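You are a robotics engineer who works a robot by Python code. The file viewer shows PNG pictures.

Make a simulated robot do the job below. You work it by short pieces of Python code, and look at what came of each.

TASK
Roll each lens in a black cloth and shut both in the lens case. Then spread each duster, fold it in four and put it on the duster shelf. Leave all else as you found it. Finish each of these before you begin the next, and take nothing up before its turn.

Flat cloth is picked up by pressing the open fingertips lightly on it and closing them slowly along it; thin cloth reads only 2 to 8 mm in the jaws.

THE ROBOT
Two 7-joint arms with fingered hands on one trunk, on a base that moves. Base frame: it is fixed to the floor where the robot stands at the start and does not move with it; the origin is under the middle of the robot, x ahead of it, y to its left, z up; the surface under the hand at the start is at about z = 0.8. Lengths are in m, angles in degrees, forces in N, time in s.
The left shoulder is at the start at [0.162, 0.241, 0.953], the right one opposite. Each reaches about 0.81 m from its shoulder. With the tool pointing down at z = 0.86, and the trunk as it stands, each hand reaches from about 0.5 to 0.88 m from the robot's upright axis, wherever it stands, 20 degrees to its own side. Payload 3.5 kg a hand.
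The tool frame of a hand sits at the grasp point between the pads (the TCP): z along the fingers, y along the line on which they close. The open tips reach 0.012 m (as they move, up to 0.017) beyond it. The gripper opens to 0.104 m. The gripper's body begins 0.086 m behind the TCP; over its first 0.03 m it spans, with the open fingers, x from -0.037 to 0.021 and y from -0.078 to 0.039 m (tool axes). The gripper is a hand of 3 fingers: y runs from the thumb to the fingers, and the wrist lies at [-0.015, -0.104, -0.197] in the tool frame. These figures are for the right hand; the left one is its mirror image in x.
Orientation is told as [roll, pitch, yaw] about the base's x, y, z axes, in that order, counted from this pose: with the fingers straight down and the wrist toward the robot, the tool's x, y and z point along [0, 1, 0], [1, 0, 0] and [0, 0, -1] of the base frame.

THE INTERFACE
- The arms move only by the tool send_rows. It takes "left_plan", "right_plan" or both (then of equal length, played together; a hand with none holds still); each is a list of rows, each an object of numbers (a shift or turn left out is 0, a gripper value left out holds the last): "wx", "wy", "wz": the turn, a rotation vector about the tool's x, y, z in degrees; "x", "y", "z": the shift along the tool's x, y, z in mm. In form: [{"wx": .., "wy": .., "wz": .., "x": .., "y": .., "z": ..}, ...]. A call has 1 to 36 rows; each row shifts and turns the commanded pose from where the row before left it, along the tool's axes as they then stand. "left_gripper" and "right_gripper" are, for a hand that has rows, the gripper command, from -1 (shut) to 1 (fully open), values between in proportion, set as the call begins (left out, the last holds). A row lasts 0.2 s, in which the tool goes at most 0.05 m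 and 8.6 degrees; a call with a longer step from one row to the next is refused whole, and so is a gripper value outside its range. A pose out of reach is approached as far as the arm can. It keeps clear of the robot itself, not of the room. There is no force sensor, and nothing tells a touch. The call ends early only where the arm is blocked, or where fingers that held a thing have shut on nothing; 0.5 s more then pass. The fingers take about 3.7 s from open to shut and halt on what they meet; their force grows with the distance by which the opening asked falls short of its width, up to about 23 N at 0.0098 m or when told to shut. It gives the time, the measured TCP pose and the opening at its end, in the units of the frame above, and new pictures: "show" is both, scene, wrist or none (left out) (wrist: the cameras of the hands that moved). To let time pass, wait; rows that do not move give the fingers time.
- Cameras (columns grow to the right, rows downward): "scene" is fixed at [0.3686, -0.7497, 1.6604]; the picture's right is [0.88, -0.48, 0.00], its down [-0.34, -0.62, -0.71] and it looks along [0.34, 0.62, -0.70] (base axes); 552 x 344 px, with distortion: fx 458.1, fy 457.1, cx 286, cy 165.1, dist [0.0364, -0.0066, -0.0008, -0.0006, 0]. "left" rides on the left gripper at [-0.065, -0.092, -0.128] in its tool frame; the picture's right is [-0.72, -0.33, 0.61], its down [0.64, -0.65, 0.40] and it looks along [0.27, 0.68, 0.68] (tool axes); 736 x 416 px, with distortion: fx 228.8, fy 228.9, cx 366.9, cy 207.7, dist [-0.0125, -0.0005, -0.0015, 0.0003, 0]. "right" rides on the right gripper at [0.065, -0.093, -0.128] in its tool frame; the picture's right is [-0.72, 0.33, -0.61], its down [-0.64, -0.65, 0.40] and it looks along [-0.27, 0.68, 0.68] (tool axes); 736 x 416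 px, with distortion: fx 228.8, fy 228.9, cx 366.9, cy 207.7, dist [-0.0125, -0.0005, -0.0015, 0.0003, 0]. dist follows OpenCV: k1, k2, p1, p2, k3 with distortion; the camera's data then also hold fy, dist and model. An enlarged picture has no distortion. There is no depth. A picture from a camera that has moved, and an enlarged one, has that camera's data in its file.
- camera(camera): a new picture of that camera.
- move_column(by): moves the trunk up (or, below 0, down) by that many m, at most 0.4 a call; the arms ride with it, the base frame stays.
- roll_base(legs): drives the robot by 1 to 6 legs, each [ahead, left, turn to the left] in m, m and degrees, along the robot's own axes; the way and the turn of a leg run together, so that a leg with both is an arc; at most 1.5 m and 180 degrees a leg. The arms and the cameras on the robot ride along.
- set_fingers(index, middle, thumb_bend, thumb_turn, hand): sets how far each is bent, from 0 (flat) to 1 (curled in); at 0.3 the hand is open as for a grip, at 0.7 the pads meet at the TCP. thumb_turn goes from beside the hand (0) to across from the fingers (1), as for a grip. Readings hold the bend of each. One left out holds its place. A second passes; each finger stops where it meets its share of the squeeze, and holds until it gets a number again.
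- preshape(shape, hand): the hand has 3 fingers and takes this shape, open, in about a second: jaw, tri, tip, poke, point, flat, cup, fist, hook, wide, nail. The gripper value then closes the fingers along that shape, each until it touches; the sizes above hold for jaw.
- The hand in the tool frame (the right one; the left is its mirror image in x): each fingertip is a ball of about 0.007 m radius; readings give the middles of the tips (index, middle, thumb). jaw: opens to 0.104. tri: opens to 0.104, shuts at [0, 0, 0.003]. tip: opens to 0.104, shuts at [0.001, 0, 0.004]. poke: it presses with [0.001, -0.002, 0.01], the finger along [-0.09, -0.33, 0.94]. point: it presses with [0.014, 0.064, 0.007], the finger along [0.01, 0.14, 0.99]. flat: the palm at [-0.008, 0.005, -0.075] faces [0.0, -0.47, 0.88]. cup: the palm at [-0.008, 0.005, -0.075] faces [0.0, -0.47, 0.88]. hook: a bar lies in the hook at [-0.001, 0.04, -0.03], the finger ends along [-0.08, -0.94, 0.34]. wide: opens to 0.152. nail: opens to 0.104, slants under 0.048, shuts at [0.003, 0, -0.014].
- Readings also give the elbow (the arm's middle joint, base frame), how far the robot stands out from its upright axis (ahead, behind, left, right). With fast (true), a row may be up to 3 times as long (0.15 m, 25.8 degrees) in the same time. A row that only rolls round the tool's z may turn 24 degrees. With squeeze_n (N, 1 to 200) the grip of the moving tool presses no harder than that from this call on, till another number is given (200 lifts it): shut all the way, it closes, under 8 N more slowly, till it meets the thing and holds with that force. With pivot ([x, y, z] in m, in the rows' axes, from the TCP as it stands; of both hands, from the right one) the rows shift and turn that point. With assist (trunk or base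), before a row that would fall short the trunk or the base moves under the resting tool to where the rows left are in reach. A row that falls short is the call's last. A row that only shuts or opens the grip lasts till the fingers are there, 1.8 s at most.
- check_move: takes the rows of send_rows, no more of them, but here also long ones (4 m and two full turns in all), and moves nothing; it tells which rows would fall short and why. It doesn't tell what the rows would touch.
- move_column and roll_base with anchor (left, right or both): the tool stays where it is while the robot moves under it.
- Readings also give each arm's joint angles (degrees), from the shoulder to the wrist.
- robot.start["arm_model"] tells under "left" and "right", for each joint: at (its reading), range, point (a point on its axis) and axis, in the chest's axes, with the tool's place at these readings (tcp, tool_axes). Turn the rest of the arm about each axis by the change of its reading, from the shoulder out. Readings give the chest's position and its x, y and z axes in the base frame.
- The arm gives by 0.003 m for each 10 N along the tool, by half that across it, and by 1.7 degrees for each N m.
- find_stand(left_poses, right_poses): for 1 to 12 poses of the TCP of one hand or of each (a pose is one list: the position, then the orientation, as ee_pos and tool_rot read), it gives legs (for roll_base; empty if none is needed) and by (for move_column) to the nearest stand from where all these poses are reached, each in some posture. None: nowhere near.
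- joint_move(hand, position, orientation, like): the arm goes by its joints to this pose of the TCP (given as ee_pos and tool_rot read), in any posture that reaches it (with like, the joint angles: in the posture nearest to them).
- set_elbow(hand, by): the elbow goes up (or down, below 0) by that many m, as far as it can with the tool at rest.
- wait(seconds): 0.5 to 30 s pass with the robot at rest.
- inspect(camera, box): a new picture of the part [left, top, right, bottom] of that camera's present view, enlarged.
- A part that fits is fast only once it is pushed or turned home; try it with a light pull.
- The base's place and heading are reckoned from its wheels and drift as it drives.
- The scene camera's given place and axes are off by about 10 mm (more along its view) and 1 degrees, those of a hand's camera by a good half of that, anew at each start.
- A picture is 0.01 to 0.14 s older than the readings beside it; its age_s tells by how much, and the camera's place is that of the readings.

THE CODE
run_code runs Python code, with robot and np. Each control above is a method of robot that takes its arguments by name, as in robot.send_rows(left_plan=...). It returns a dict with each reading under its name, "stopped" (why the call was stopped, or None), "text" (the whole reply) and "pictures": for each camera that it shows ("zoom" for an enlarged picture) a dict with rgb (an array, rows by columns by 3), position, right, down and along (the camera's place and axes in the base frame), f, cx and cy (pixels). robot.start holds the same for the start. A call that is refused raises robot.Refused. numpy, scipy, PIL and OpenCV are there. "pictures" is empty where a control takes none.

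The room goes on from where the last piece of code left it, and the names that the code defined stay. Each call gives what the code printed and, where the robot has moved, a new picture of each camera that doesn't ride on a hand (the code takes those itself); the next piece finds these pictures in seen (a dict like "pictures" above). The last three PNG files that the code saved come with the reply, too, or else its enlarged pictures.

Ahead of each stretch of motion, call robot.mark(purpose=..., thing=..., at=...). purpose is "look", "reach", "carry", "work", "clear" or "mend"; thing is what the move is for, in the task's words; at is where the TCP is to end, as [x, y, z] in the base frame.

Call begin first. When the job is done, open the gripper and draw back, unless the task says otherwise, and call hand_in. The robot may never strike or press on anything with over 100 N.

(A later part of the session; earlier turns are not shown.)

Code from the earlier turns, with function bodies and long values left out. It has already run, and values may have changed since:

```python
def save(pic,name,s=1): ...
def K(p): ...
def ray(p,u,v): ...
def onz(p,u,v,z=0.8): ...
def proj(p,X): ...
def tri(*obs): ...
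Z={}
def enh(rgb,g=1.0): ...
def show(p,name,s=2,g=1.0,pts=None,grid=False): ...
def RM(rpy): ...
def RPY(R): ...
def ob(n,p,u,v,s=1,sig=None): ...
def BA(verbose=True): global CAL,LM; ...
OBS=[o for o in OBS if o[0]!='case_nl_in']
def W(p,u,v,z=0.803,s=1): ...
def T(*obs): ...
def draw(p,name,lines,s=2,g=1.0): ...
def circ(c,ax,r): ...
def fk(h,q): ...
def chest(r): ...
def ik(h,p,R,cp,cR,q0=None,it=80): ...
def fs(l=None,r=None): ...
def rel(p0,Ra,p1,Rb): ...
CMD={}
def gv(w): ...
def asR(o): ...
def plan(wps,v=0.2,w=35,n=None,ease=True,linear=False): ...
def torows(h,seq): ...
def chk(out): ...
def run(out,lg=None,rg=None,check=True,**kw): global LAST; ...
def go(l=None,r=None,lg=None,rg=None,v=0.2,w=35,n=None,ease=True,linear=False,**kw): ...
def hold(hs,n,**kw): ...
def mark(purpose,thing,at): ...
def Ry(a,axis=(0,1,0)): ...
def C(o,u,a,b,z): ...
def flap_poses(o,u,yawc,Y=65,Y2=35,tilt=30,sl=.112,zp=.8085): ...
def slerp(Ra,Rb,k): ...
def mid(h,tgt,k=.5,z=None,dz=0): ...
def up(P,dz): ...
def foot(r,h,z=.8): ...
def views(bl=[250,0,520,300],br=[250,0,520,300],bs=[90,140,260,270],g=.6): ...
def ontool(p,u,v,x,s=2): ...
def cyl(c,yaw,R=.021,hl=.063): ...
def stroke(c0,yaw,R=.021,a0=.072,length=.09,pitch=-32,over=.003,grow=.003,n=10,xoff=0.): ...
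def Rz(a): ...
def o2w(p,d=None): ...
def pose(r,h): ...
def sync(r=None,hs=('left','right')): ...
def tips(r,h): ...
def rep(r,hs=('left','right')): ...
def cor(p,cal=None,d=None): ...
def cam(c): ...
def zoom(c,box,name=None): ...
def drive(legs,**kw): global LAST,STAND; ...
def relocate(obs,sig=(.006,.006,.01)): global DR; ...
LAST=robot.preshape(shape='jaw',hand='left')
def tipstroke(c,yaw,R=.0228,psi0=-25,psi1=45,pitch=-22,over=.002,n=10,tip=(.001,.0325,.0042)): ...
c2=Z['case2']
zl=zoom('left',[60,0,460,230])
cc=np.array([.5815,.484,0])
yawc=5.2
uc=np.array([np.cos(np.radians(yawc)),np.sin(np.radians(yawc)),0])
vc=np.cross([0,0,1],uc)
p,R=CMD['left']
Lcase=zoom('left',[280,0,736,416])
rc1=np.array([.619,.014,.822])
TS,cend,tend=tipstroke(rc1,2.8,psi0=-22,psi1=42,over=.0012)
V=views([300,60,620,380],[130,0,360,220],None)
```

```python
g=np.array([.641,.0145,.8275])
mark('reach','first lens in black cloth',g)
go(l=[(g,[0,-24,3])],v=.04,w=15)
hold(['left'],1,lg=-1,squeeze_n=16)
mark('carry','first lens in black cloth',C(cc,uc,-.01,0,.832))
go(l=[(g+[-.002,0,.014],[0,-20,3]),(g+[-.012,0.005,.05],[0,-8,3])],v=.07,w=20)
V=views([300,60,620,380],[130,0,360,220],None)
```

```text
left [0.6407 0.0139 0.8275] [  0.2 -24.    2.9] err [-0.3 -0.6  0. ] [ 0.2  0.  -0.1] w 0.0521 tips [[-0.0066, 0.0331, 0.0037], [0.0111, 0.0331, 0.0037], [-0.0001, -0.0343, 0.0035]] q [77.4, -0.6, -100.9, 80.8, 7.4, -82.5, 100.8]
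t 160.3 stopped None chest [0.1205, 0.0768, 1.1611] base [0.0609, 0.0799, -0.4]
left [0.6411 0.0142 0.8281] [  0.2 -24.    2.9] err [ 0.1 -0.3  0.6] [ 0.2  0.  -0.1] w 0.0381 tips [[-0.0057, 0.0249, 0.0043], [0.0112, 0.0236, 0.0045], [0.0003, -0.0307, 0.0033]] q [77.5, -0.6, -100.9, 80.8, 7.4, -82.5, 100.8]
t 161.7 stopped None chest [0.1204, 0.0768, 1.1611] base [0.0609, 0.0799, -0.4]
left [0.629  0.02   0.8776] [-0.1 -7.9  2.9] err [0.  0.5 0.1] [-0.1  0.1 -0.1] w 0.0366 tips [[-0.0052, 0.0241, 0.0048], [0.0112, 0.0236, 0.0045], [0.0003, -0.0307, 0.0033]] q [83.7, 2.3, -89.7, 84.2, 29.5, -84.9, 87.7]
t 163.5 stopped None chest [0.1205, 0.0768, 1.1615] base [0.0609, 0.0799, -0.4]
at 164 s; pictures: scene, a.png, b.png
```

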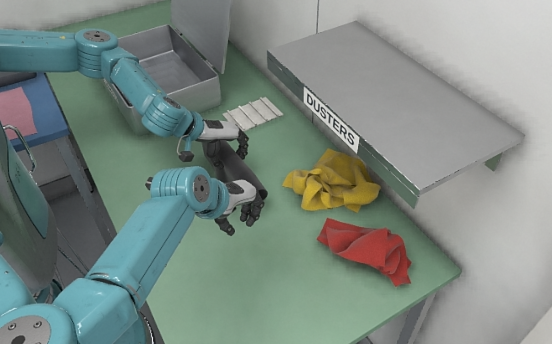

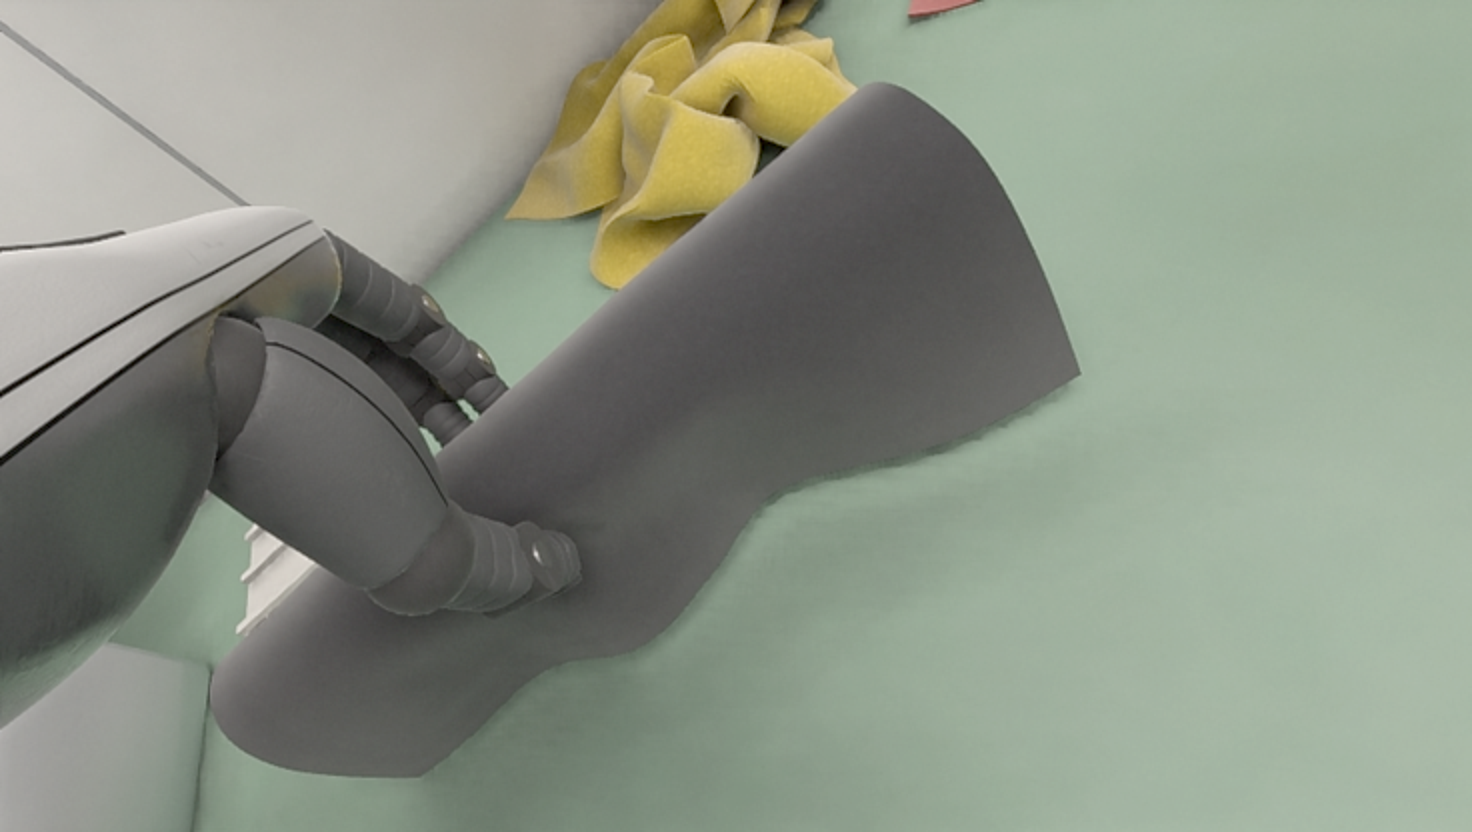

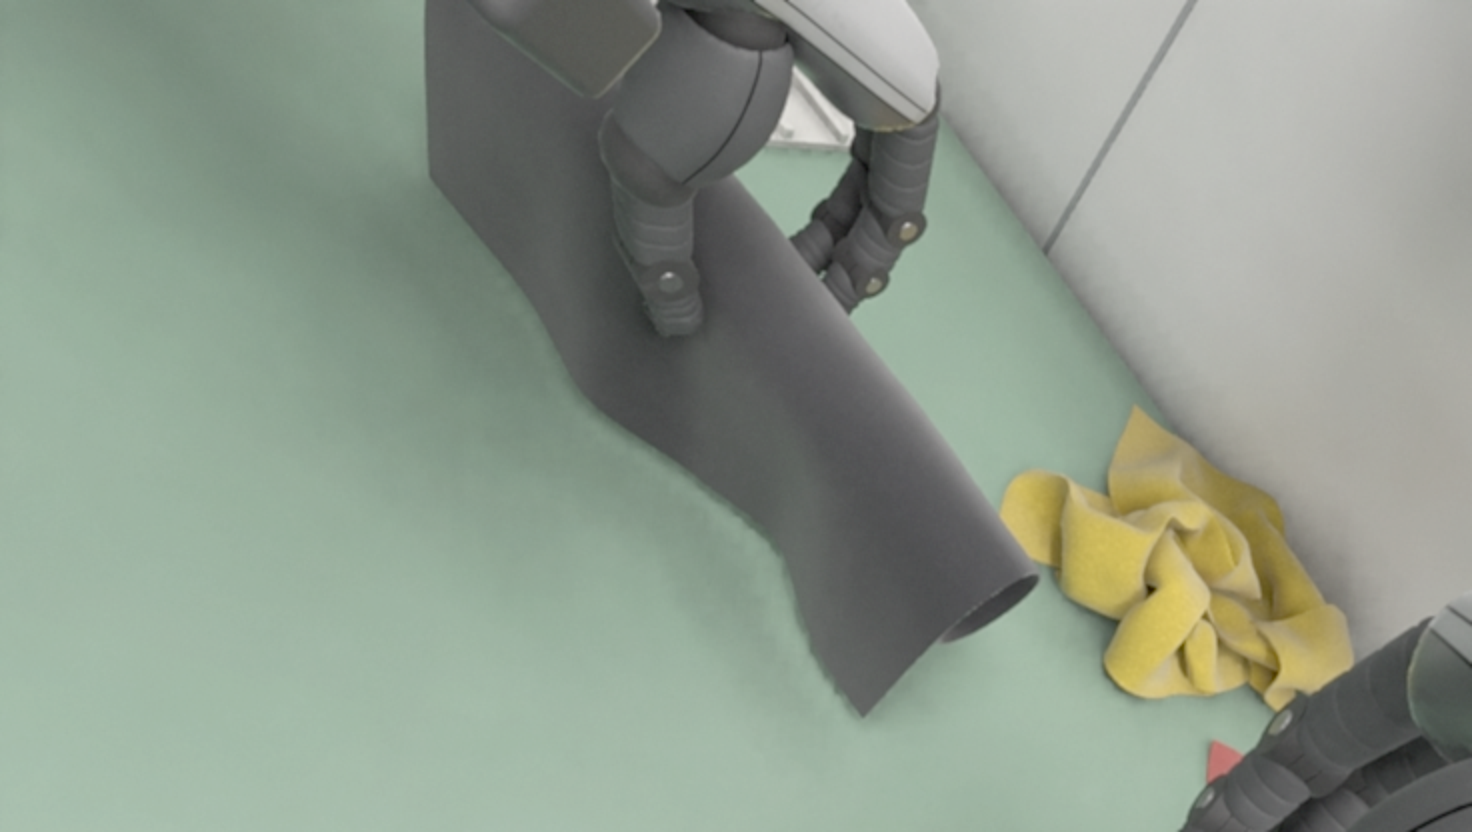

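```python
go(l=[([.615,.10,.98],[0,0,4]),([.61,.27,1.015],[0,3,5]),(C(cc,uc,.036,-.02,1.005),[0,3,yawc]),(C(cc,uc,.040,0,.94),[0,3,yawc])],v=.2,w=25)
V=views([280,0,736,416],None,[70,0,250,140],.7)
```

```text
left [0.622  0.4878 0.9395] [0.1 3.1 5.3] err [ 0.7  0.2 -0.5] [0.1 0.1 0.1] w 0.0366 tips [[-0.0052, 0.0241, 0.0048], [0.0112, 0.0236, 0.0045], [0.0003, -0.0307, 0.0033]] q [79.6, 69.6, -67.6, 97.4, 65.0, -65.7, 34.6]
t 170.8 stopped None chest [0.1206, 0.0769, 1.1615] base [0.0609, 0.0799, -0.4]
at 171 s; pictures: scene, a.png, c.png
```

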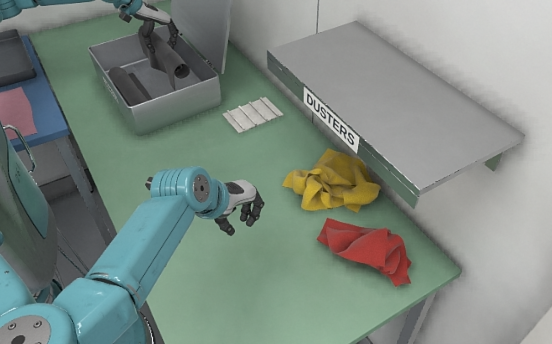

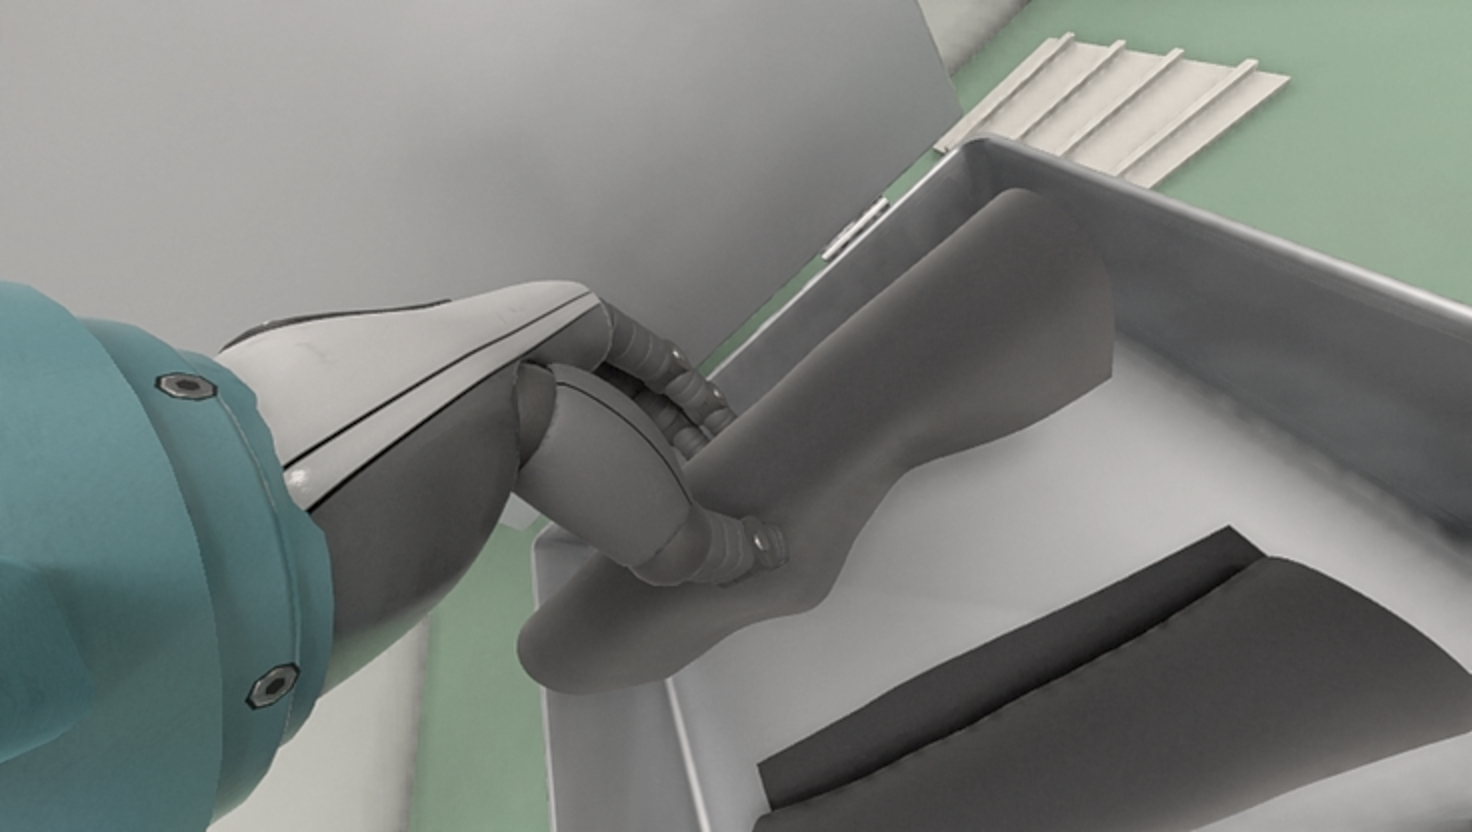

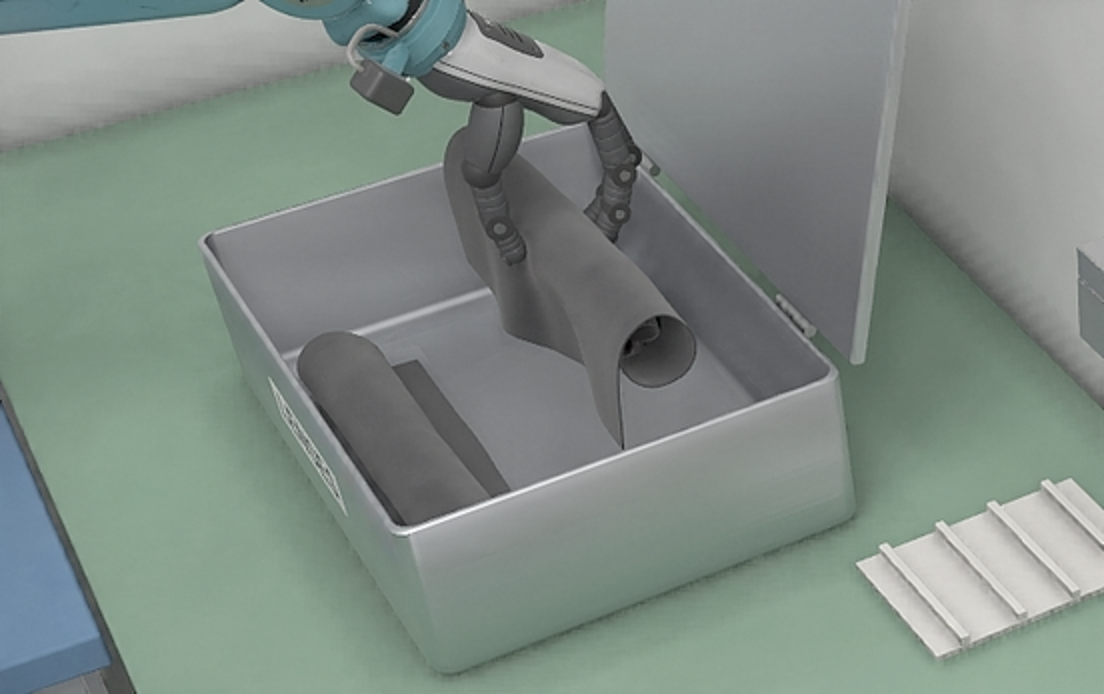

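```python
path=[(C(cc,uc,.040,0,.886),[0,3,yawc]),(C(cc,uc,.022,0,.866),[0,8,yawc]),(C(cc,uc,-.002,0,.847),[0,14,yawc]),(C(cc,uc,-.018,0,.8308),[0,18,yawc])]
go(l=path,v=.07,w=18)
V=views([280,0,736,416],None,[70,0,250,140],.7)
```

```text
left [0.5656 0.4827 0.8345] [ 0.2 17.6  5.4] err [2.1 0.3 3.7] [ 0.2 -0.4  0.1] w 0.0366 tips [[-0.0052, 0.0241, 0.0048], [0.0112, 0.0236, 0.0045], [0.0003, -0.0307, 0.0033]] q [72.3, 68.3, -74.2, 94.5, 68.4, -64.9, 34.0]
t 176.9 stopped None chest [0.1204, 0.0765, 1.1611] base [0.0609, 0.0799, -0.4]
at 177 s; pictures: scene, a.png, c.png
```

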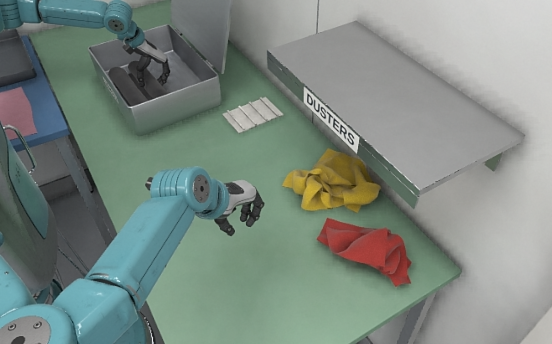

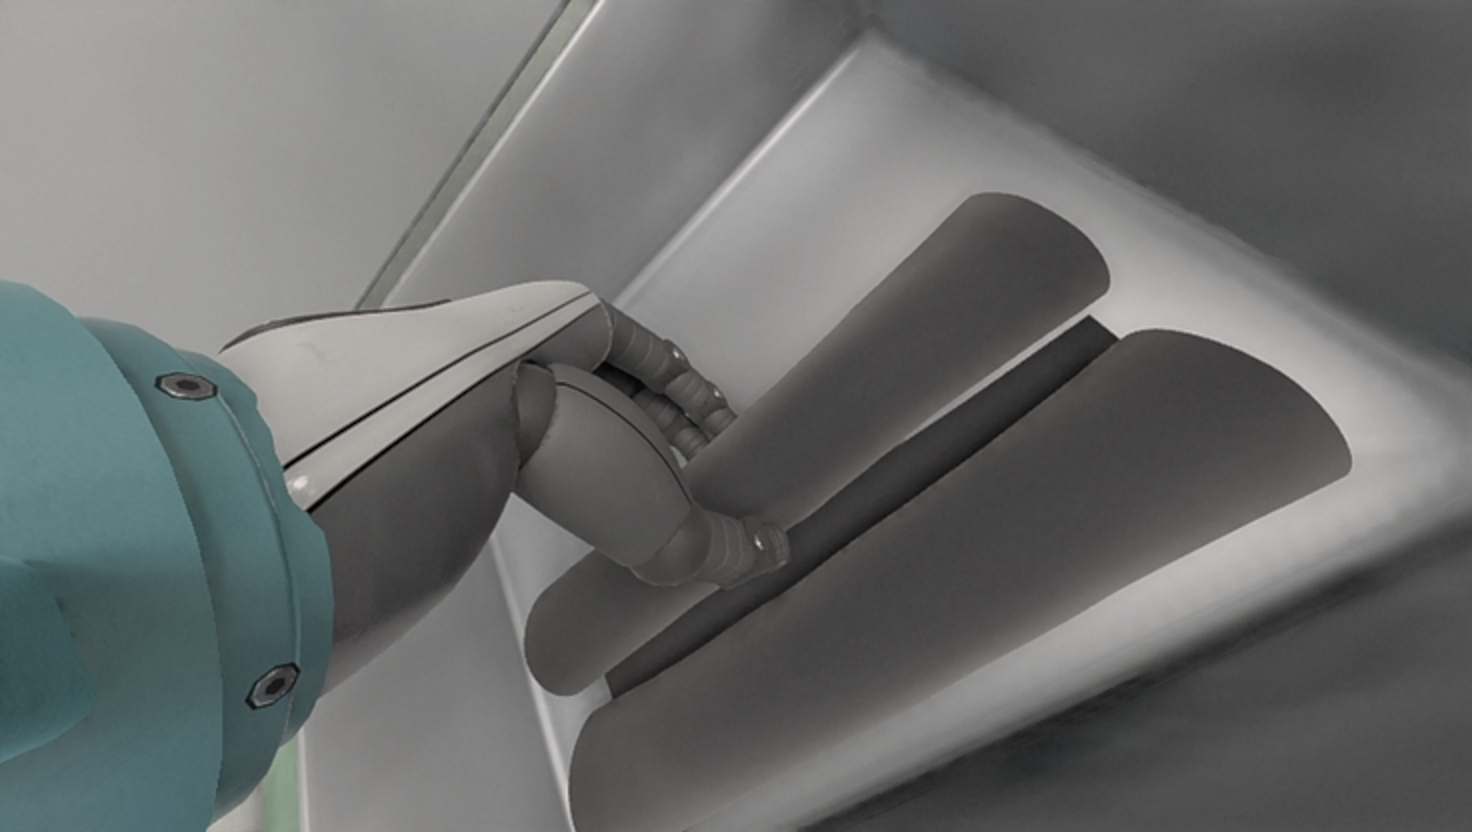

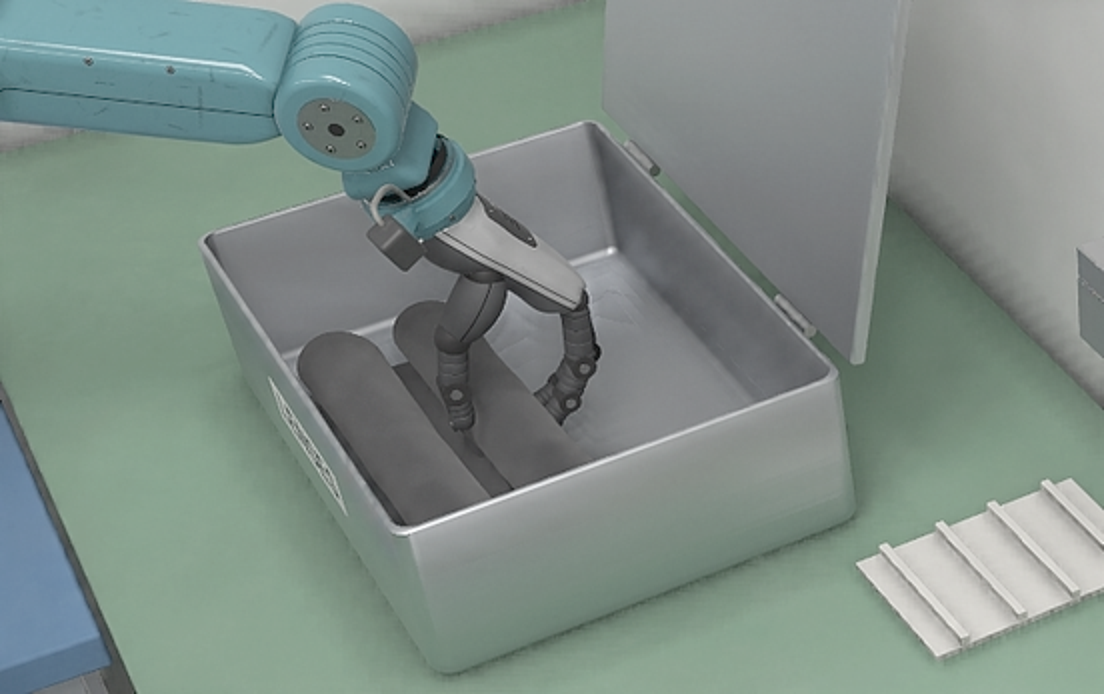

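```python
mark('clear','first lens in black cloth',C(cc,uc,0,0,.96))
p,R=CMD['left']
run({'left':[(p+uc*.0018*k+[0,0,.001*k],R) for k in (1,2,3,3.7)]},lg=gv(.056))
oldb2=[o[1] for o in OBS if o[0]=='c1nl' and o[1]['cam']=='right'][0]
tr_=T((Z['lid'],343,75,1),(oldb2,1376,42,2));print('top right',tr_)
br_=T((c2,853,360,2),(oldb2,1035,211,2));print('bottom right',br_)
def loc(p): return np.array([(p-cc)@uc,(p-cc)@vc,p[2]])
print(loc(tr_[0]),loc(br_[0]))
A_=loc(br_[0]);B_=loc(tr_[0]);dl=np.array([B_[0]-A_[0],B_[2]-A_[2]]);print('len',np.linalg.norm(dl),'angle',np.degrees(np.arctan2(dl[1],-dl[0])))
nl=uc*dl[1]-np.array([0,0,1])*dl[0];nl/=np.linalg.norm(nl)
def onplane(p,u,v,s,P0,n):
    o,r=ray(cor(p),(u+.5)/s-.5,(v+.5)/s-.5);return o+r*((P0-o)@n)/(r@n)
for n,(p,u,v,s) in dict(tl=(Lcase,43,209,2),tab_l_top=(zl,178,165,2),tab_l_base=(zl,322,260,2),edge1=(zl,468,0,2),edge2=(zl,125,635,2),tab_r_top=(Z['lid'],140,265,1),tab_r_base=(Z['lid'],210,305,1),tab_r_top_b=(Z['lid'],160,263,1),bl=(c2,603,112,2),redge=(zl,1247,0,2)).items():
    print(n,loc(onplane(p,u,v,s,tr_[0],nl)))
print(loc(np.array([.7307,.3708,.9037])),loc(np.array([.7248,.4065,.9087])))
```

```text
left [0.5702 0.4832 0.8349] [ 0.2 18.   5.4] err [0.  0.2 0.4] [0.2 0.  0.1] w 0.0573 tips [[-0.006, 0.0348, 0.0048], [0.0116, 0.0362, 0.0039], [0.0, -0.0369, 0.0026]] q [72.7, 67.3, -74.0, 93.0, 68.9, -65.5, 33.2]
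t 178.6 stopped None chest [0.1206, 0.0768, 1.161] base [0.0609, 0.0799, -0.4]
top right (array([0.8012, 0.3255, 1.1663]), [0.001, 0.001])
bottom right (array([0.7391, 0.3255, 0.9077]), [0.0009, 0.0009])
[ 0.2044 -0.1777  1.1663] [ 0.1426 -0.1721  0.9077]
len 0.2658988132371088 angle 103.45141419288207
tl [0.2051 0.1768 1.1692]
tab_l_top [0.2115 0.039  1.1959]
tab_l_base [0.2053 0.0391 1.1699]
edge1 [ 0.2051 -0.0354  1.1691]
edge2 [0.2051 0.1782 1.1691]
tab_r_top [ 0.2113 -0.0399  1.195 ]
tab_r_base [ 0.2053 -0.0362  1.1701]
tab_r_top_b [ 0.2101 -0.0458  1.1899]
bl [0.1427 0.1796 0.9083]
redge [ 0.1757 -0.1796  1.0463]
[ 0.1383 -0.1263  0.9037] [ 0.1357 -0.0902  0.9087]
at 179 s; pictures: scene
```

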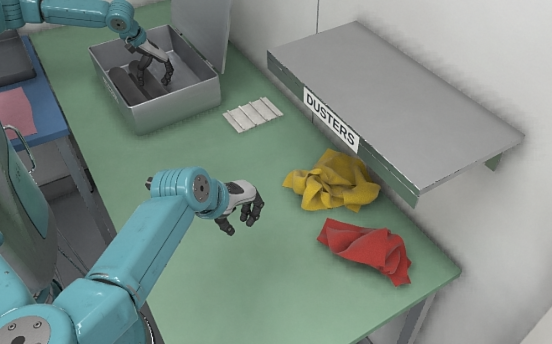

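```python
HU,HZ=.137,.905
def lidpose(th,pitch,rho,n,w=.032):
    t=np.radians(th);er=-uc*np.cos(t)+np.array([0,0,1])*np.sin(t);en=uc*np.sin(t)+np.array([0,0,1])*np.cos(t)
    P_=C(cc,uc,HU,0,HZ)+er*rho+en*n;R=RM([0,pitch,yawc])
    return P_-R@np.array([0,-(w/2+.0075),.003]),R
start=lidpose(103.5,-20,.257,-.008)
above=lidpose(103.5,-28,.300,-.008)
arc=[lidpose(th,np.interp(th,[0,60,103.5],[-45,-26,-20]),np.interp(th,[0,45,103.5],[.286,.282,.257]),-.008) for th in np.linspace(103.5,0,16)[1:]]
p,R=CMD['left']
w1=[(p+[.002,0,.04],[0,14,yawc]),(C(cc,uc,.0,0,.96),[0,4,yawc])]
w2=[(C(cc,uc,.06,0,1.15),[0,-20,yawc]),(above[0]-uc*.04+[0,0,.015],[0,-28,yawc]),above]
print(start[0],above[0],arc[-1][0])
print(chk({'left':[(np.array(a_[0]),asR(a_[1])) for a_ in w1+w2+[start]+arc]}))
cp,cR=chest(LAST);q=LAST['left_joint angles']
for P_,R in [start]+arc[2::3]:
    q,e,mg,pts=ik('left',P_,R,cp,cR,q);print(q.round(),round(e,4),round(mg),pts[3],pts[5])
```

```text
[0.7909 0.5031 1.1676] [0.7992 0.5038 1.2123] [0.4475 0.4718 0.9157]
['left hand would fall short: row 16, 17, 18, 19, 20, 21 (row 16: joint 4 at its end (1 is at the shoulder); short by 0.012 m and 1.0 degrees; another posture of the arm reaches the last pose; with assist the robot looks for a place from which the rows are in reach)']
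[104.  44. -61.  55.  61. -63.  12.] 0.0 52 [0.3745 0.5076 1.1919] [0.6247 0.5032 1.3172]
[101.  64. -60.  90.  61. -68.  29.] 0.0 47 [0.2985 0.5756 1.1763] [0.5239 0.494  1.3208]
[ 95.  83. -58. 117.  62. -66.  42.] 0.0 27 [0.2053 0.6132 1.1682] [0.4225 0.4847 1.2893]
[ 87. 107. -66. 141.  47. -48.  61.] 0.0 3 [0.0852 0.614  1.1821] [0.3267 0.476  1.2129]
[ 87. 120. -97. 144.  -9. -37.  95.] 0.069 0 [0.0184 0.5931 1.1825] [0.2704 0.5046 1.0991]
[  53.  103. -104.  141.  -62.  -63.  133.] 0.0 3 [0.1099 0.6176 1.1824] [0.2338 0.4676 0.9813]
at 179 s; pictures: scene
```

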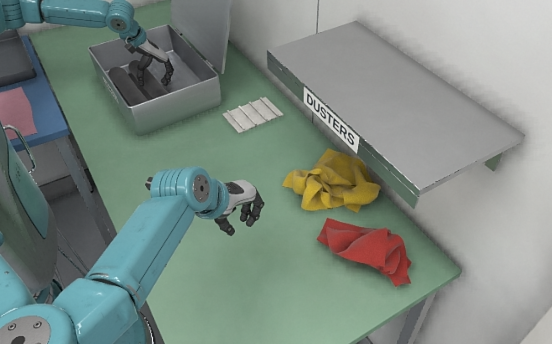

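```python
def lidpose(th,pitch,rho,n,w=.032,tw=0):
    t=np.radians(th);er=-uc*np.cos(t)+np.array([0,0,1])*np.sin(t);en=uc*np.sin(t)+np.array([0,0,1])*np.cos(t)
    P_=C(cc,uc,HU,0,HZ)+er*rho+en*n;R=Ry(tw,en)@RM([0,pitch,yawc])
    return P_-R@np.array([0,-(w/2+.0075),.003]),R
for TW in (-15,-22,-30):
    arc=[lidpose(th,np.interp(th,[0,60,103.5],[-45,-26,-20]),np.interp(th,[0,45,103.5],[.286,.282,.257]),-.008,tw=np.interp(th,[0,40,90,103.5],[TW,TW,0,0])) for th in np.linspace(103.5,0,16)[1:]]
    print(TW,[c[:200] for c in chk({'left':[(np.array(a_[0]),asR(a_[1])) for a_ in w1+w2+[start]+arc]})])
    q=LAST['left_joint angles']
    for P_,R in arc[2::3]:
        q,e,mg,pts=ik('left',P_,R,cp,cR,q);print(q.round(),round(e,4),round(mg),pts[3],pts[5])
```

```text
-15 ['every row is in reach']
[100.  64. -59.  89.  63. -68.  29.] 0.0 47 [0.2973 0.5765 1.1738] [0.5234 0.5004 1.3201]
[ 91.  86. -55. 114.  71. -57.  38.] 0.0 30 [0.1896 0.6162 1.1671] [0.4218 0.5142 1.2854]
[ 84. 112. -68. 132.  71. -25.  41.] 0.0 12 [0.0613 0.6075 1.1919] [0.3299 0.5302 1.2058]
[ 102.  124. -106.  141.   27.  -10.   59.] 0.0 3 [-0.0027  0.5836  1.1447] [0.2675 0.5256 1.1005]
[ 127.  137. -143.  133.    8.    2.   45.] 0.0 4 [-0.0325  0.5374  1.0429] [0.2398 0.5193 0.9813]
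-22 ['every row is in reach']
[100.  64. -58.  89.  63. -67.  29.] 0.0 48 [0.2964 0.5771 1.1732] [0.5231 0.5034 1.3197]
[ 89.  87. -55. 112.  76. -54.  36.] 0.0 32 [0.1834 0.6172 1.1672] [0.4223 0.5277 1.2824]
[ 85. 112. -71. 127.  95. -20.  17.] 0.0 17 [0.0603 0.6076 1.1886] [0.3349 0.5545 1.1995]
[ 108.  124. -109.  135.  109.   -9.  -24.] 0.0 9 [-0.0017  0.5827  1.1274] [0.2746 0.5505 1.097 ]
[ 133.  140. -141.  128.  128.  -16.  -76.] 0.0 6 [-0.0297  0.5239  1.0166] [0.2472 0.5425 0.9813]
-30 ['every row is in reach']
[ 99.  64. -58.  89.  64. -67.  29.] 0.0 48 [0.2954 0.5777 1.1725] [0.5229 0.5068 1.3192]
[ 87.  88. -54. 110.  82. -50.  33.] 0.0 34 [0.1773 0.6179 1.1675] [0.4233 0.5429 1.2778]
[105. 110. -88. 122. 117. -26.  -6.] 0.0 22 [0.0677 0.6111 1.1514] [0.3433 0.5808 1.19  ]
[ 125.  126. -117.  128.  125.  -26.  -41.] 0.0 16 [0.0067 0.5767 1.0776] [0.2862 0.5775 1.0917]
[ 137.  139. -139.  123.  133.  -28.  -80.] 0.0 8 [-0.0167  0.5293  1.0096] [0.2591 0.5677 0.9813]
at 179 s; pictures: scene
```

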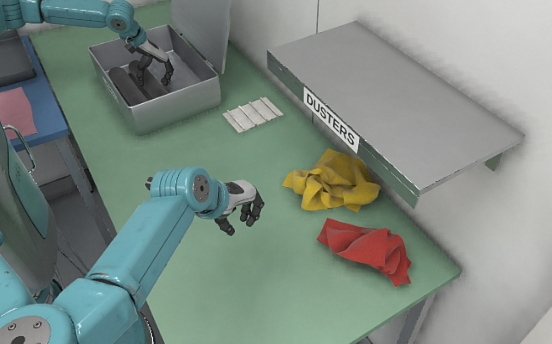

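```python
LAST=robot.move_column(by=.13);sync();rep(LAST);print(LAST['chest axes'])
cp,cR=chest(LAST)
for TW in (0,-12):
    arc=[lidpose(th,np.interp(th,[0,60,103.5],[-45,-26,-20]),np.interp(th,[0,45,103.5],[.286,.282,.257]),-.008,tw=np.interp(th,[0,40,90,103.5],[TW,TW,0,0])) for th in np.linspace(103.5,0,16)[1:]]
    print(TW,[c[:200] for c in chk({'left':[(np.array(a_[0]),asR(a_[1])) for a_ in w2+[start]+arc]})])
    q=LAST['left_joint angles']
    for P_,R in [start]+arc[2::3]:
        q,e,mg,pts=ik('left',P_,R,cp,cR,q);print(q.round(),round(e,4),round(mg),pts[3],pts[5])
V=views([280,0,736,416],None,[70,0,250,140],.7)
```

```text
left [0.5699 0.4832 0.9635] [ 0.1 18.1  5.4] err [0. 0. 0.] [0. 0. 0.] w 0.0564 tips [[-0.006, 0.0348, 0.0048], [0.0104, 0.0341, 0.0046], [0.0, -0.0359, 0.0038]] q [51.7, 55.6, -46.4, 83.0, 59.4, -76.1, 23.6]
right [ 0.5418 -0.2271  1.0883] [ 0.1  0.2 18.4] err [0. 0. 0.] [0. 0. 0.] w 0.0217 tips [[0.0063, 0.0173, 0.0044], [-0.0112, 0.0176, 0.0043], [0.0, -0.0185, 0.0025]] q [77.2, 72.0, -71.0, 115.9, -109.9, 61.7, -151.6]
t 180.6 stopped None chest [0.0862, 0.0769, 1.291] base [0.0609, 0.0799, -0.4]
[[0.9975, -0.0038, -0.0699], [0.0038, 1.0, 0.0], [0.0699, -0.0003, 0.9976]]
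0 ['every row is in reach']
[ 78.  37. -41.  50.  47. -52.   7.] 0.0 48 [0.3557 0.4839 1.2422] [0.6246 0.5031 1.3172]
[ 63.  57. -38.  89.  46. -59.  28.] 0.0 55 [0.2725 0.5606 1.2172] [0.5238 0.494  1.3208]
[ 43.  78. -33. 116.  41. -52.  50.] 0.0 28 [0.1757 0.609  1.2442] [0.4224 0.4847 1.2893]
[ 30. 100. -49. 134.  -3. -42. 100.] 0.0 10 [0.1125 0.6184 1.3234] [0.3266 0.476  1.2129]
[ 26.  95. -73. 133. -46. -56. 127.] 0.0 11 [0.1168 0.6202 1.2908] [0.2619 0.4701 1.1044]
[  9.  78. -71. 114. -68. -66. 138.] 0.0 30 [0.1262 0.606  1.1994] [0.2338 0.4676 0.9813]
-12 ['every row is in reach']
[ 78.  37. -41.  50.  47. -52.   7.] 0.0 48 [0.3557 0.4839 1.2422] [0.6246 0.5031 1.3172]
[ 62.  57. -37.  89.  47. -59.  28.] 0.0 55 [0.2711 0.5613 1.2163] [0.5234 0.4991 1.3203]
[ 39.  81. -30. 113.  49. -43.  48.] 0.0 31 [0.1643 0.6125 1.2522] [0.4217 0.5083 1.2865]
[ 52. 101. -72. 127.  -9. -21. 108.] 0.0 17 [0.0906 0.6186 1.3174] [0.3283 0.5195 1.2079]
[ 52.  98. -97. 126. -65. -39. 146.] 0.0 18 [0.0948 0.62   1.297 ] [0.2652 0.5146 1.1016]
[ 24.  81. -87. 109. -81. -59. 151.] 0.0 21 [0.1351 0.6111 1.2209] [0.2375 0.5091 0.9813]
at 181 s; pictures: scene, a.png, c.png
```

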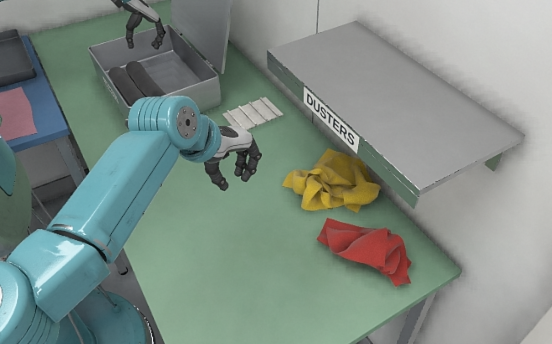

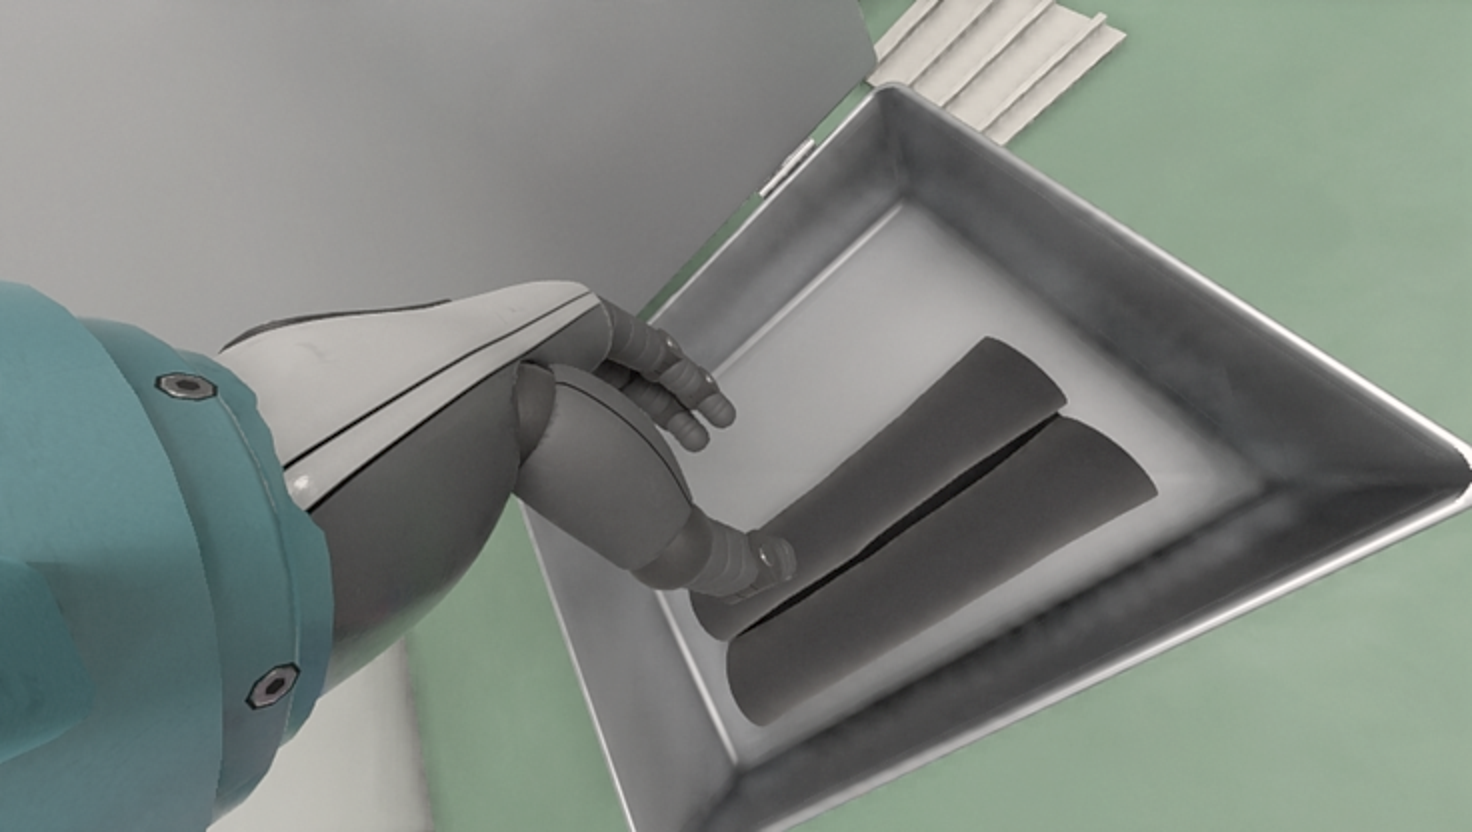

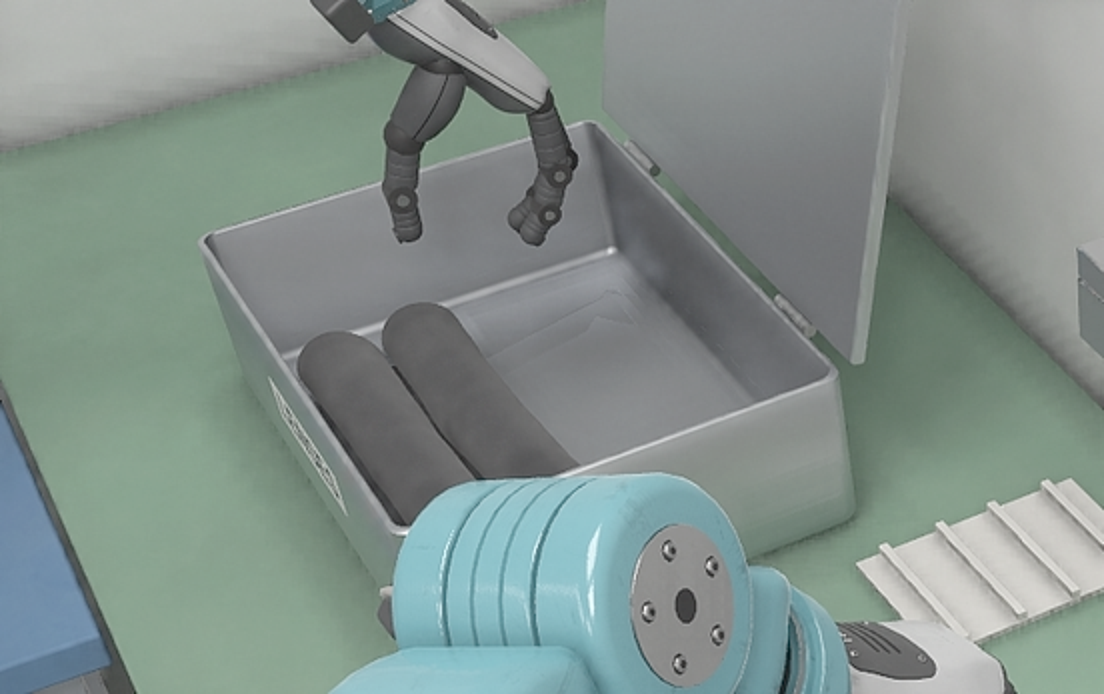

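```python
TW=0
arc=[lidpose(th,np.interp(th,[0,60,103.5],[-45,-26,-20]),np.interp(th,[0,45,103.5],[.286,.282,.257]),-.008) for th in np.linspace(103.5,0,16)[1:]]
mark('reach','lens case lid',start[0])
go(l=w2,lg=gv(.042),v=.2,w=30)
def lidlines(th):
    t=np.radians(th);er=-uc*np.cos(t)+np.array([0,0,1])*np.sin(t);en=uc*np.sin(t)+np.array([0,0,1])*np.cos(t);H=C(cc,uc,HU,0,HZ)+en*.005
    return [[H+er*r+vc*b for r,b in [(.271,-.178),(.271,.178)]],[H+er*r+vc*b for r,b in [(.271,-.039),(.298,-.039),(.298,.039),(.271,.039)]]]
a=zoom('left',[280,100,560,380]);draw(a,'a.png',lidlines(103.5)+[[t] for t in tips(LAST,'left')],2,.7)
```

```text
left [0.7988 0.5035 1.2142] [ -0.2 -28.1   5.1] err [-0.4 -0.3  1.9] [-0.2 -0.1 -0.2] w 0.0422 tips [[-0.0065, 0.0287, 0.0046], [0.0108, 0.029, 0.0039], [0.0002, -0.0286, 0.003]] q [78.0, 37.9, -38.0, 54.0, 44.3, -49.1, 8.3]
t 183.6 stopped None chest [0.0858, 0.077, 1.2911] base [0.0609, 0.0799, -0.4]
at 184 s; pictures: scene, a.png
```

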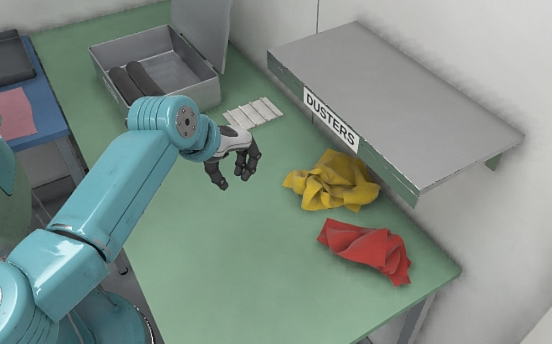

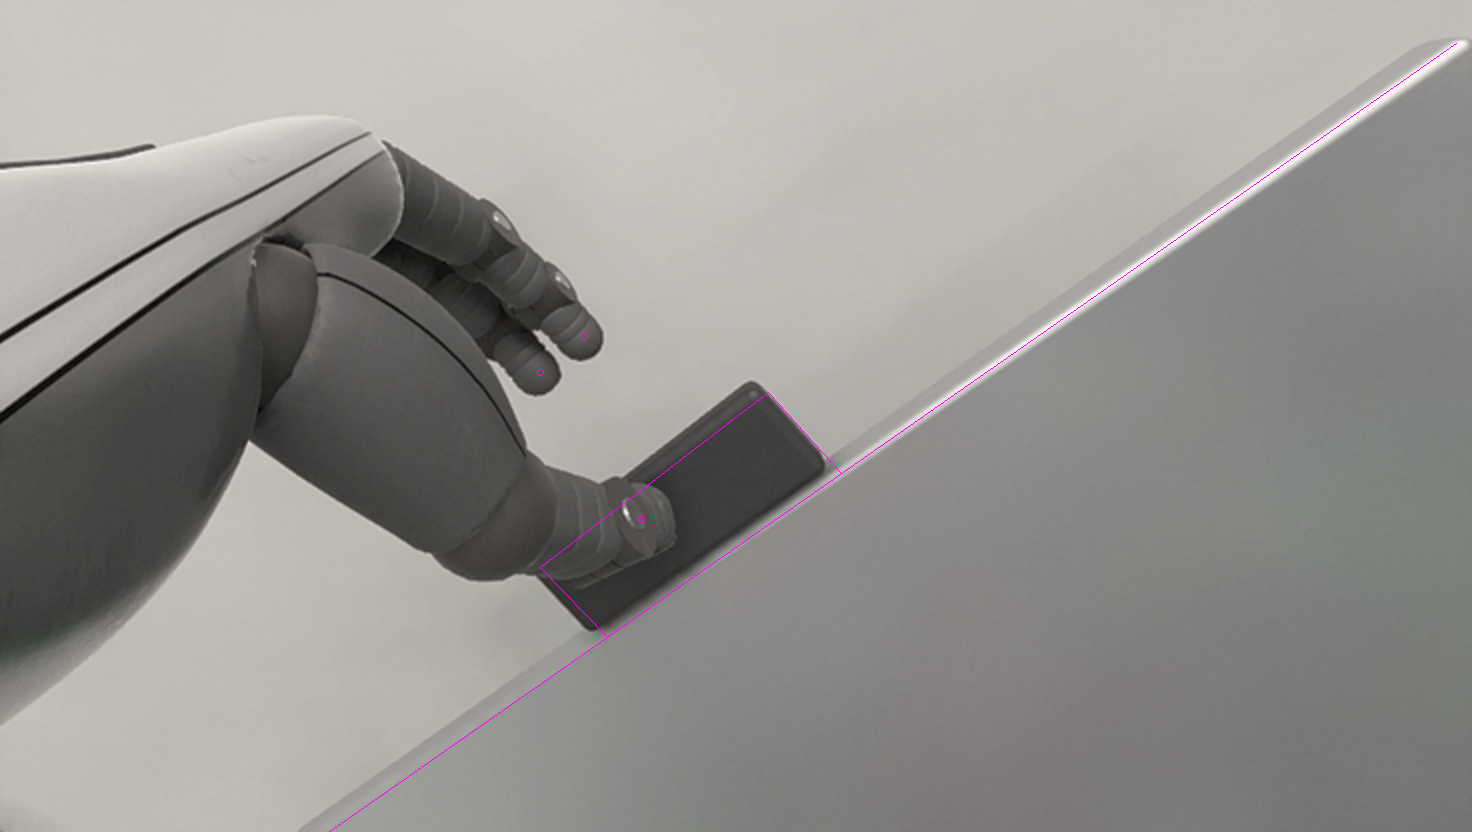

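```python
def arcpose(th): return lidpose(th,np.interp(th,[0,60,103.5],[-45,-26,-20]),np.interp(th,[0,45,103.5],[.286,.282,.257]),np.interp(th,[0,70,103.5],[-.006,-.006,-.009]),w=.042)
start=arcpose(103.5)
go(l=[start],v=.06,w=15)
mark('work','lens case lid',arcpose(0)[0])
go(l=[arcpose(t) for t in np.linspace(103.5,50,9)[1:]],v=.12)
a=zoom('left',[280,100,560,380]);draw(a,'a.png',lidlines(50),2,.7);b=zoom('scene',[50,0,250,140]);draw(b,'b.png',lidlines(50),2,.7)
```

```text
left [0.7952 0.5029 1.1715] [ -0.1 -20.3   5.1] err [ 0.6 -0.5  1.9] [-0.1 -0.3 -0.2] w 0.0422 tips [[-0.0065, 0.0287, 0.0046], [0.0108, 0.029, 0.0039], [0.0002, -0.0286, 0.003]] q [79.1, 34.9, -39.0, 46.3, 46.4, -52.1, 4.1]
t 185.1 stopped None chest [0.0857, 0.077, 1.2911] base [0.0609, 0.0799, -0.4]
left [0.5576 0.4817 1.133 ] [ -0.4 -29.2   5.4] err [ 0.1 -0.1  1. ] [-0.3 -0.1 -0. ] w 0.0425 tips [[-0.0065, 0.0287, 0.0046], [0.0108, 0.029, 0.0039], [0.0001, -0.03, 0.0031]] q [26.1, 92.0, -30.7, 126.5, 23.2, -41.9, 75.1]
t 188.2 stopped None chest [0.0857, 0.077, 1.2908] base [0.0609, 0.0799, -0.4]
at 188 s; pictures: scene, a.png, b.png
```

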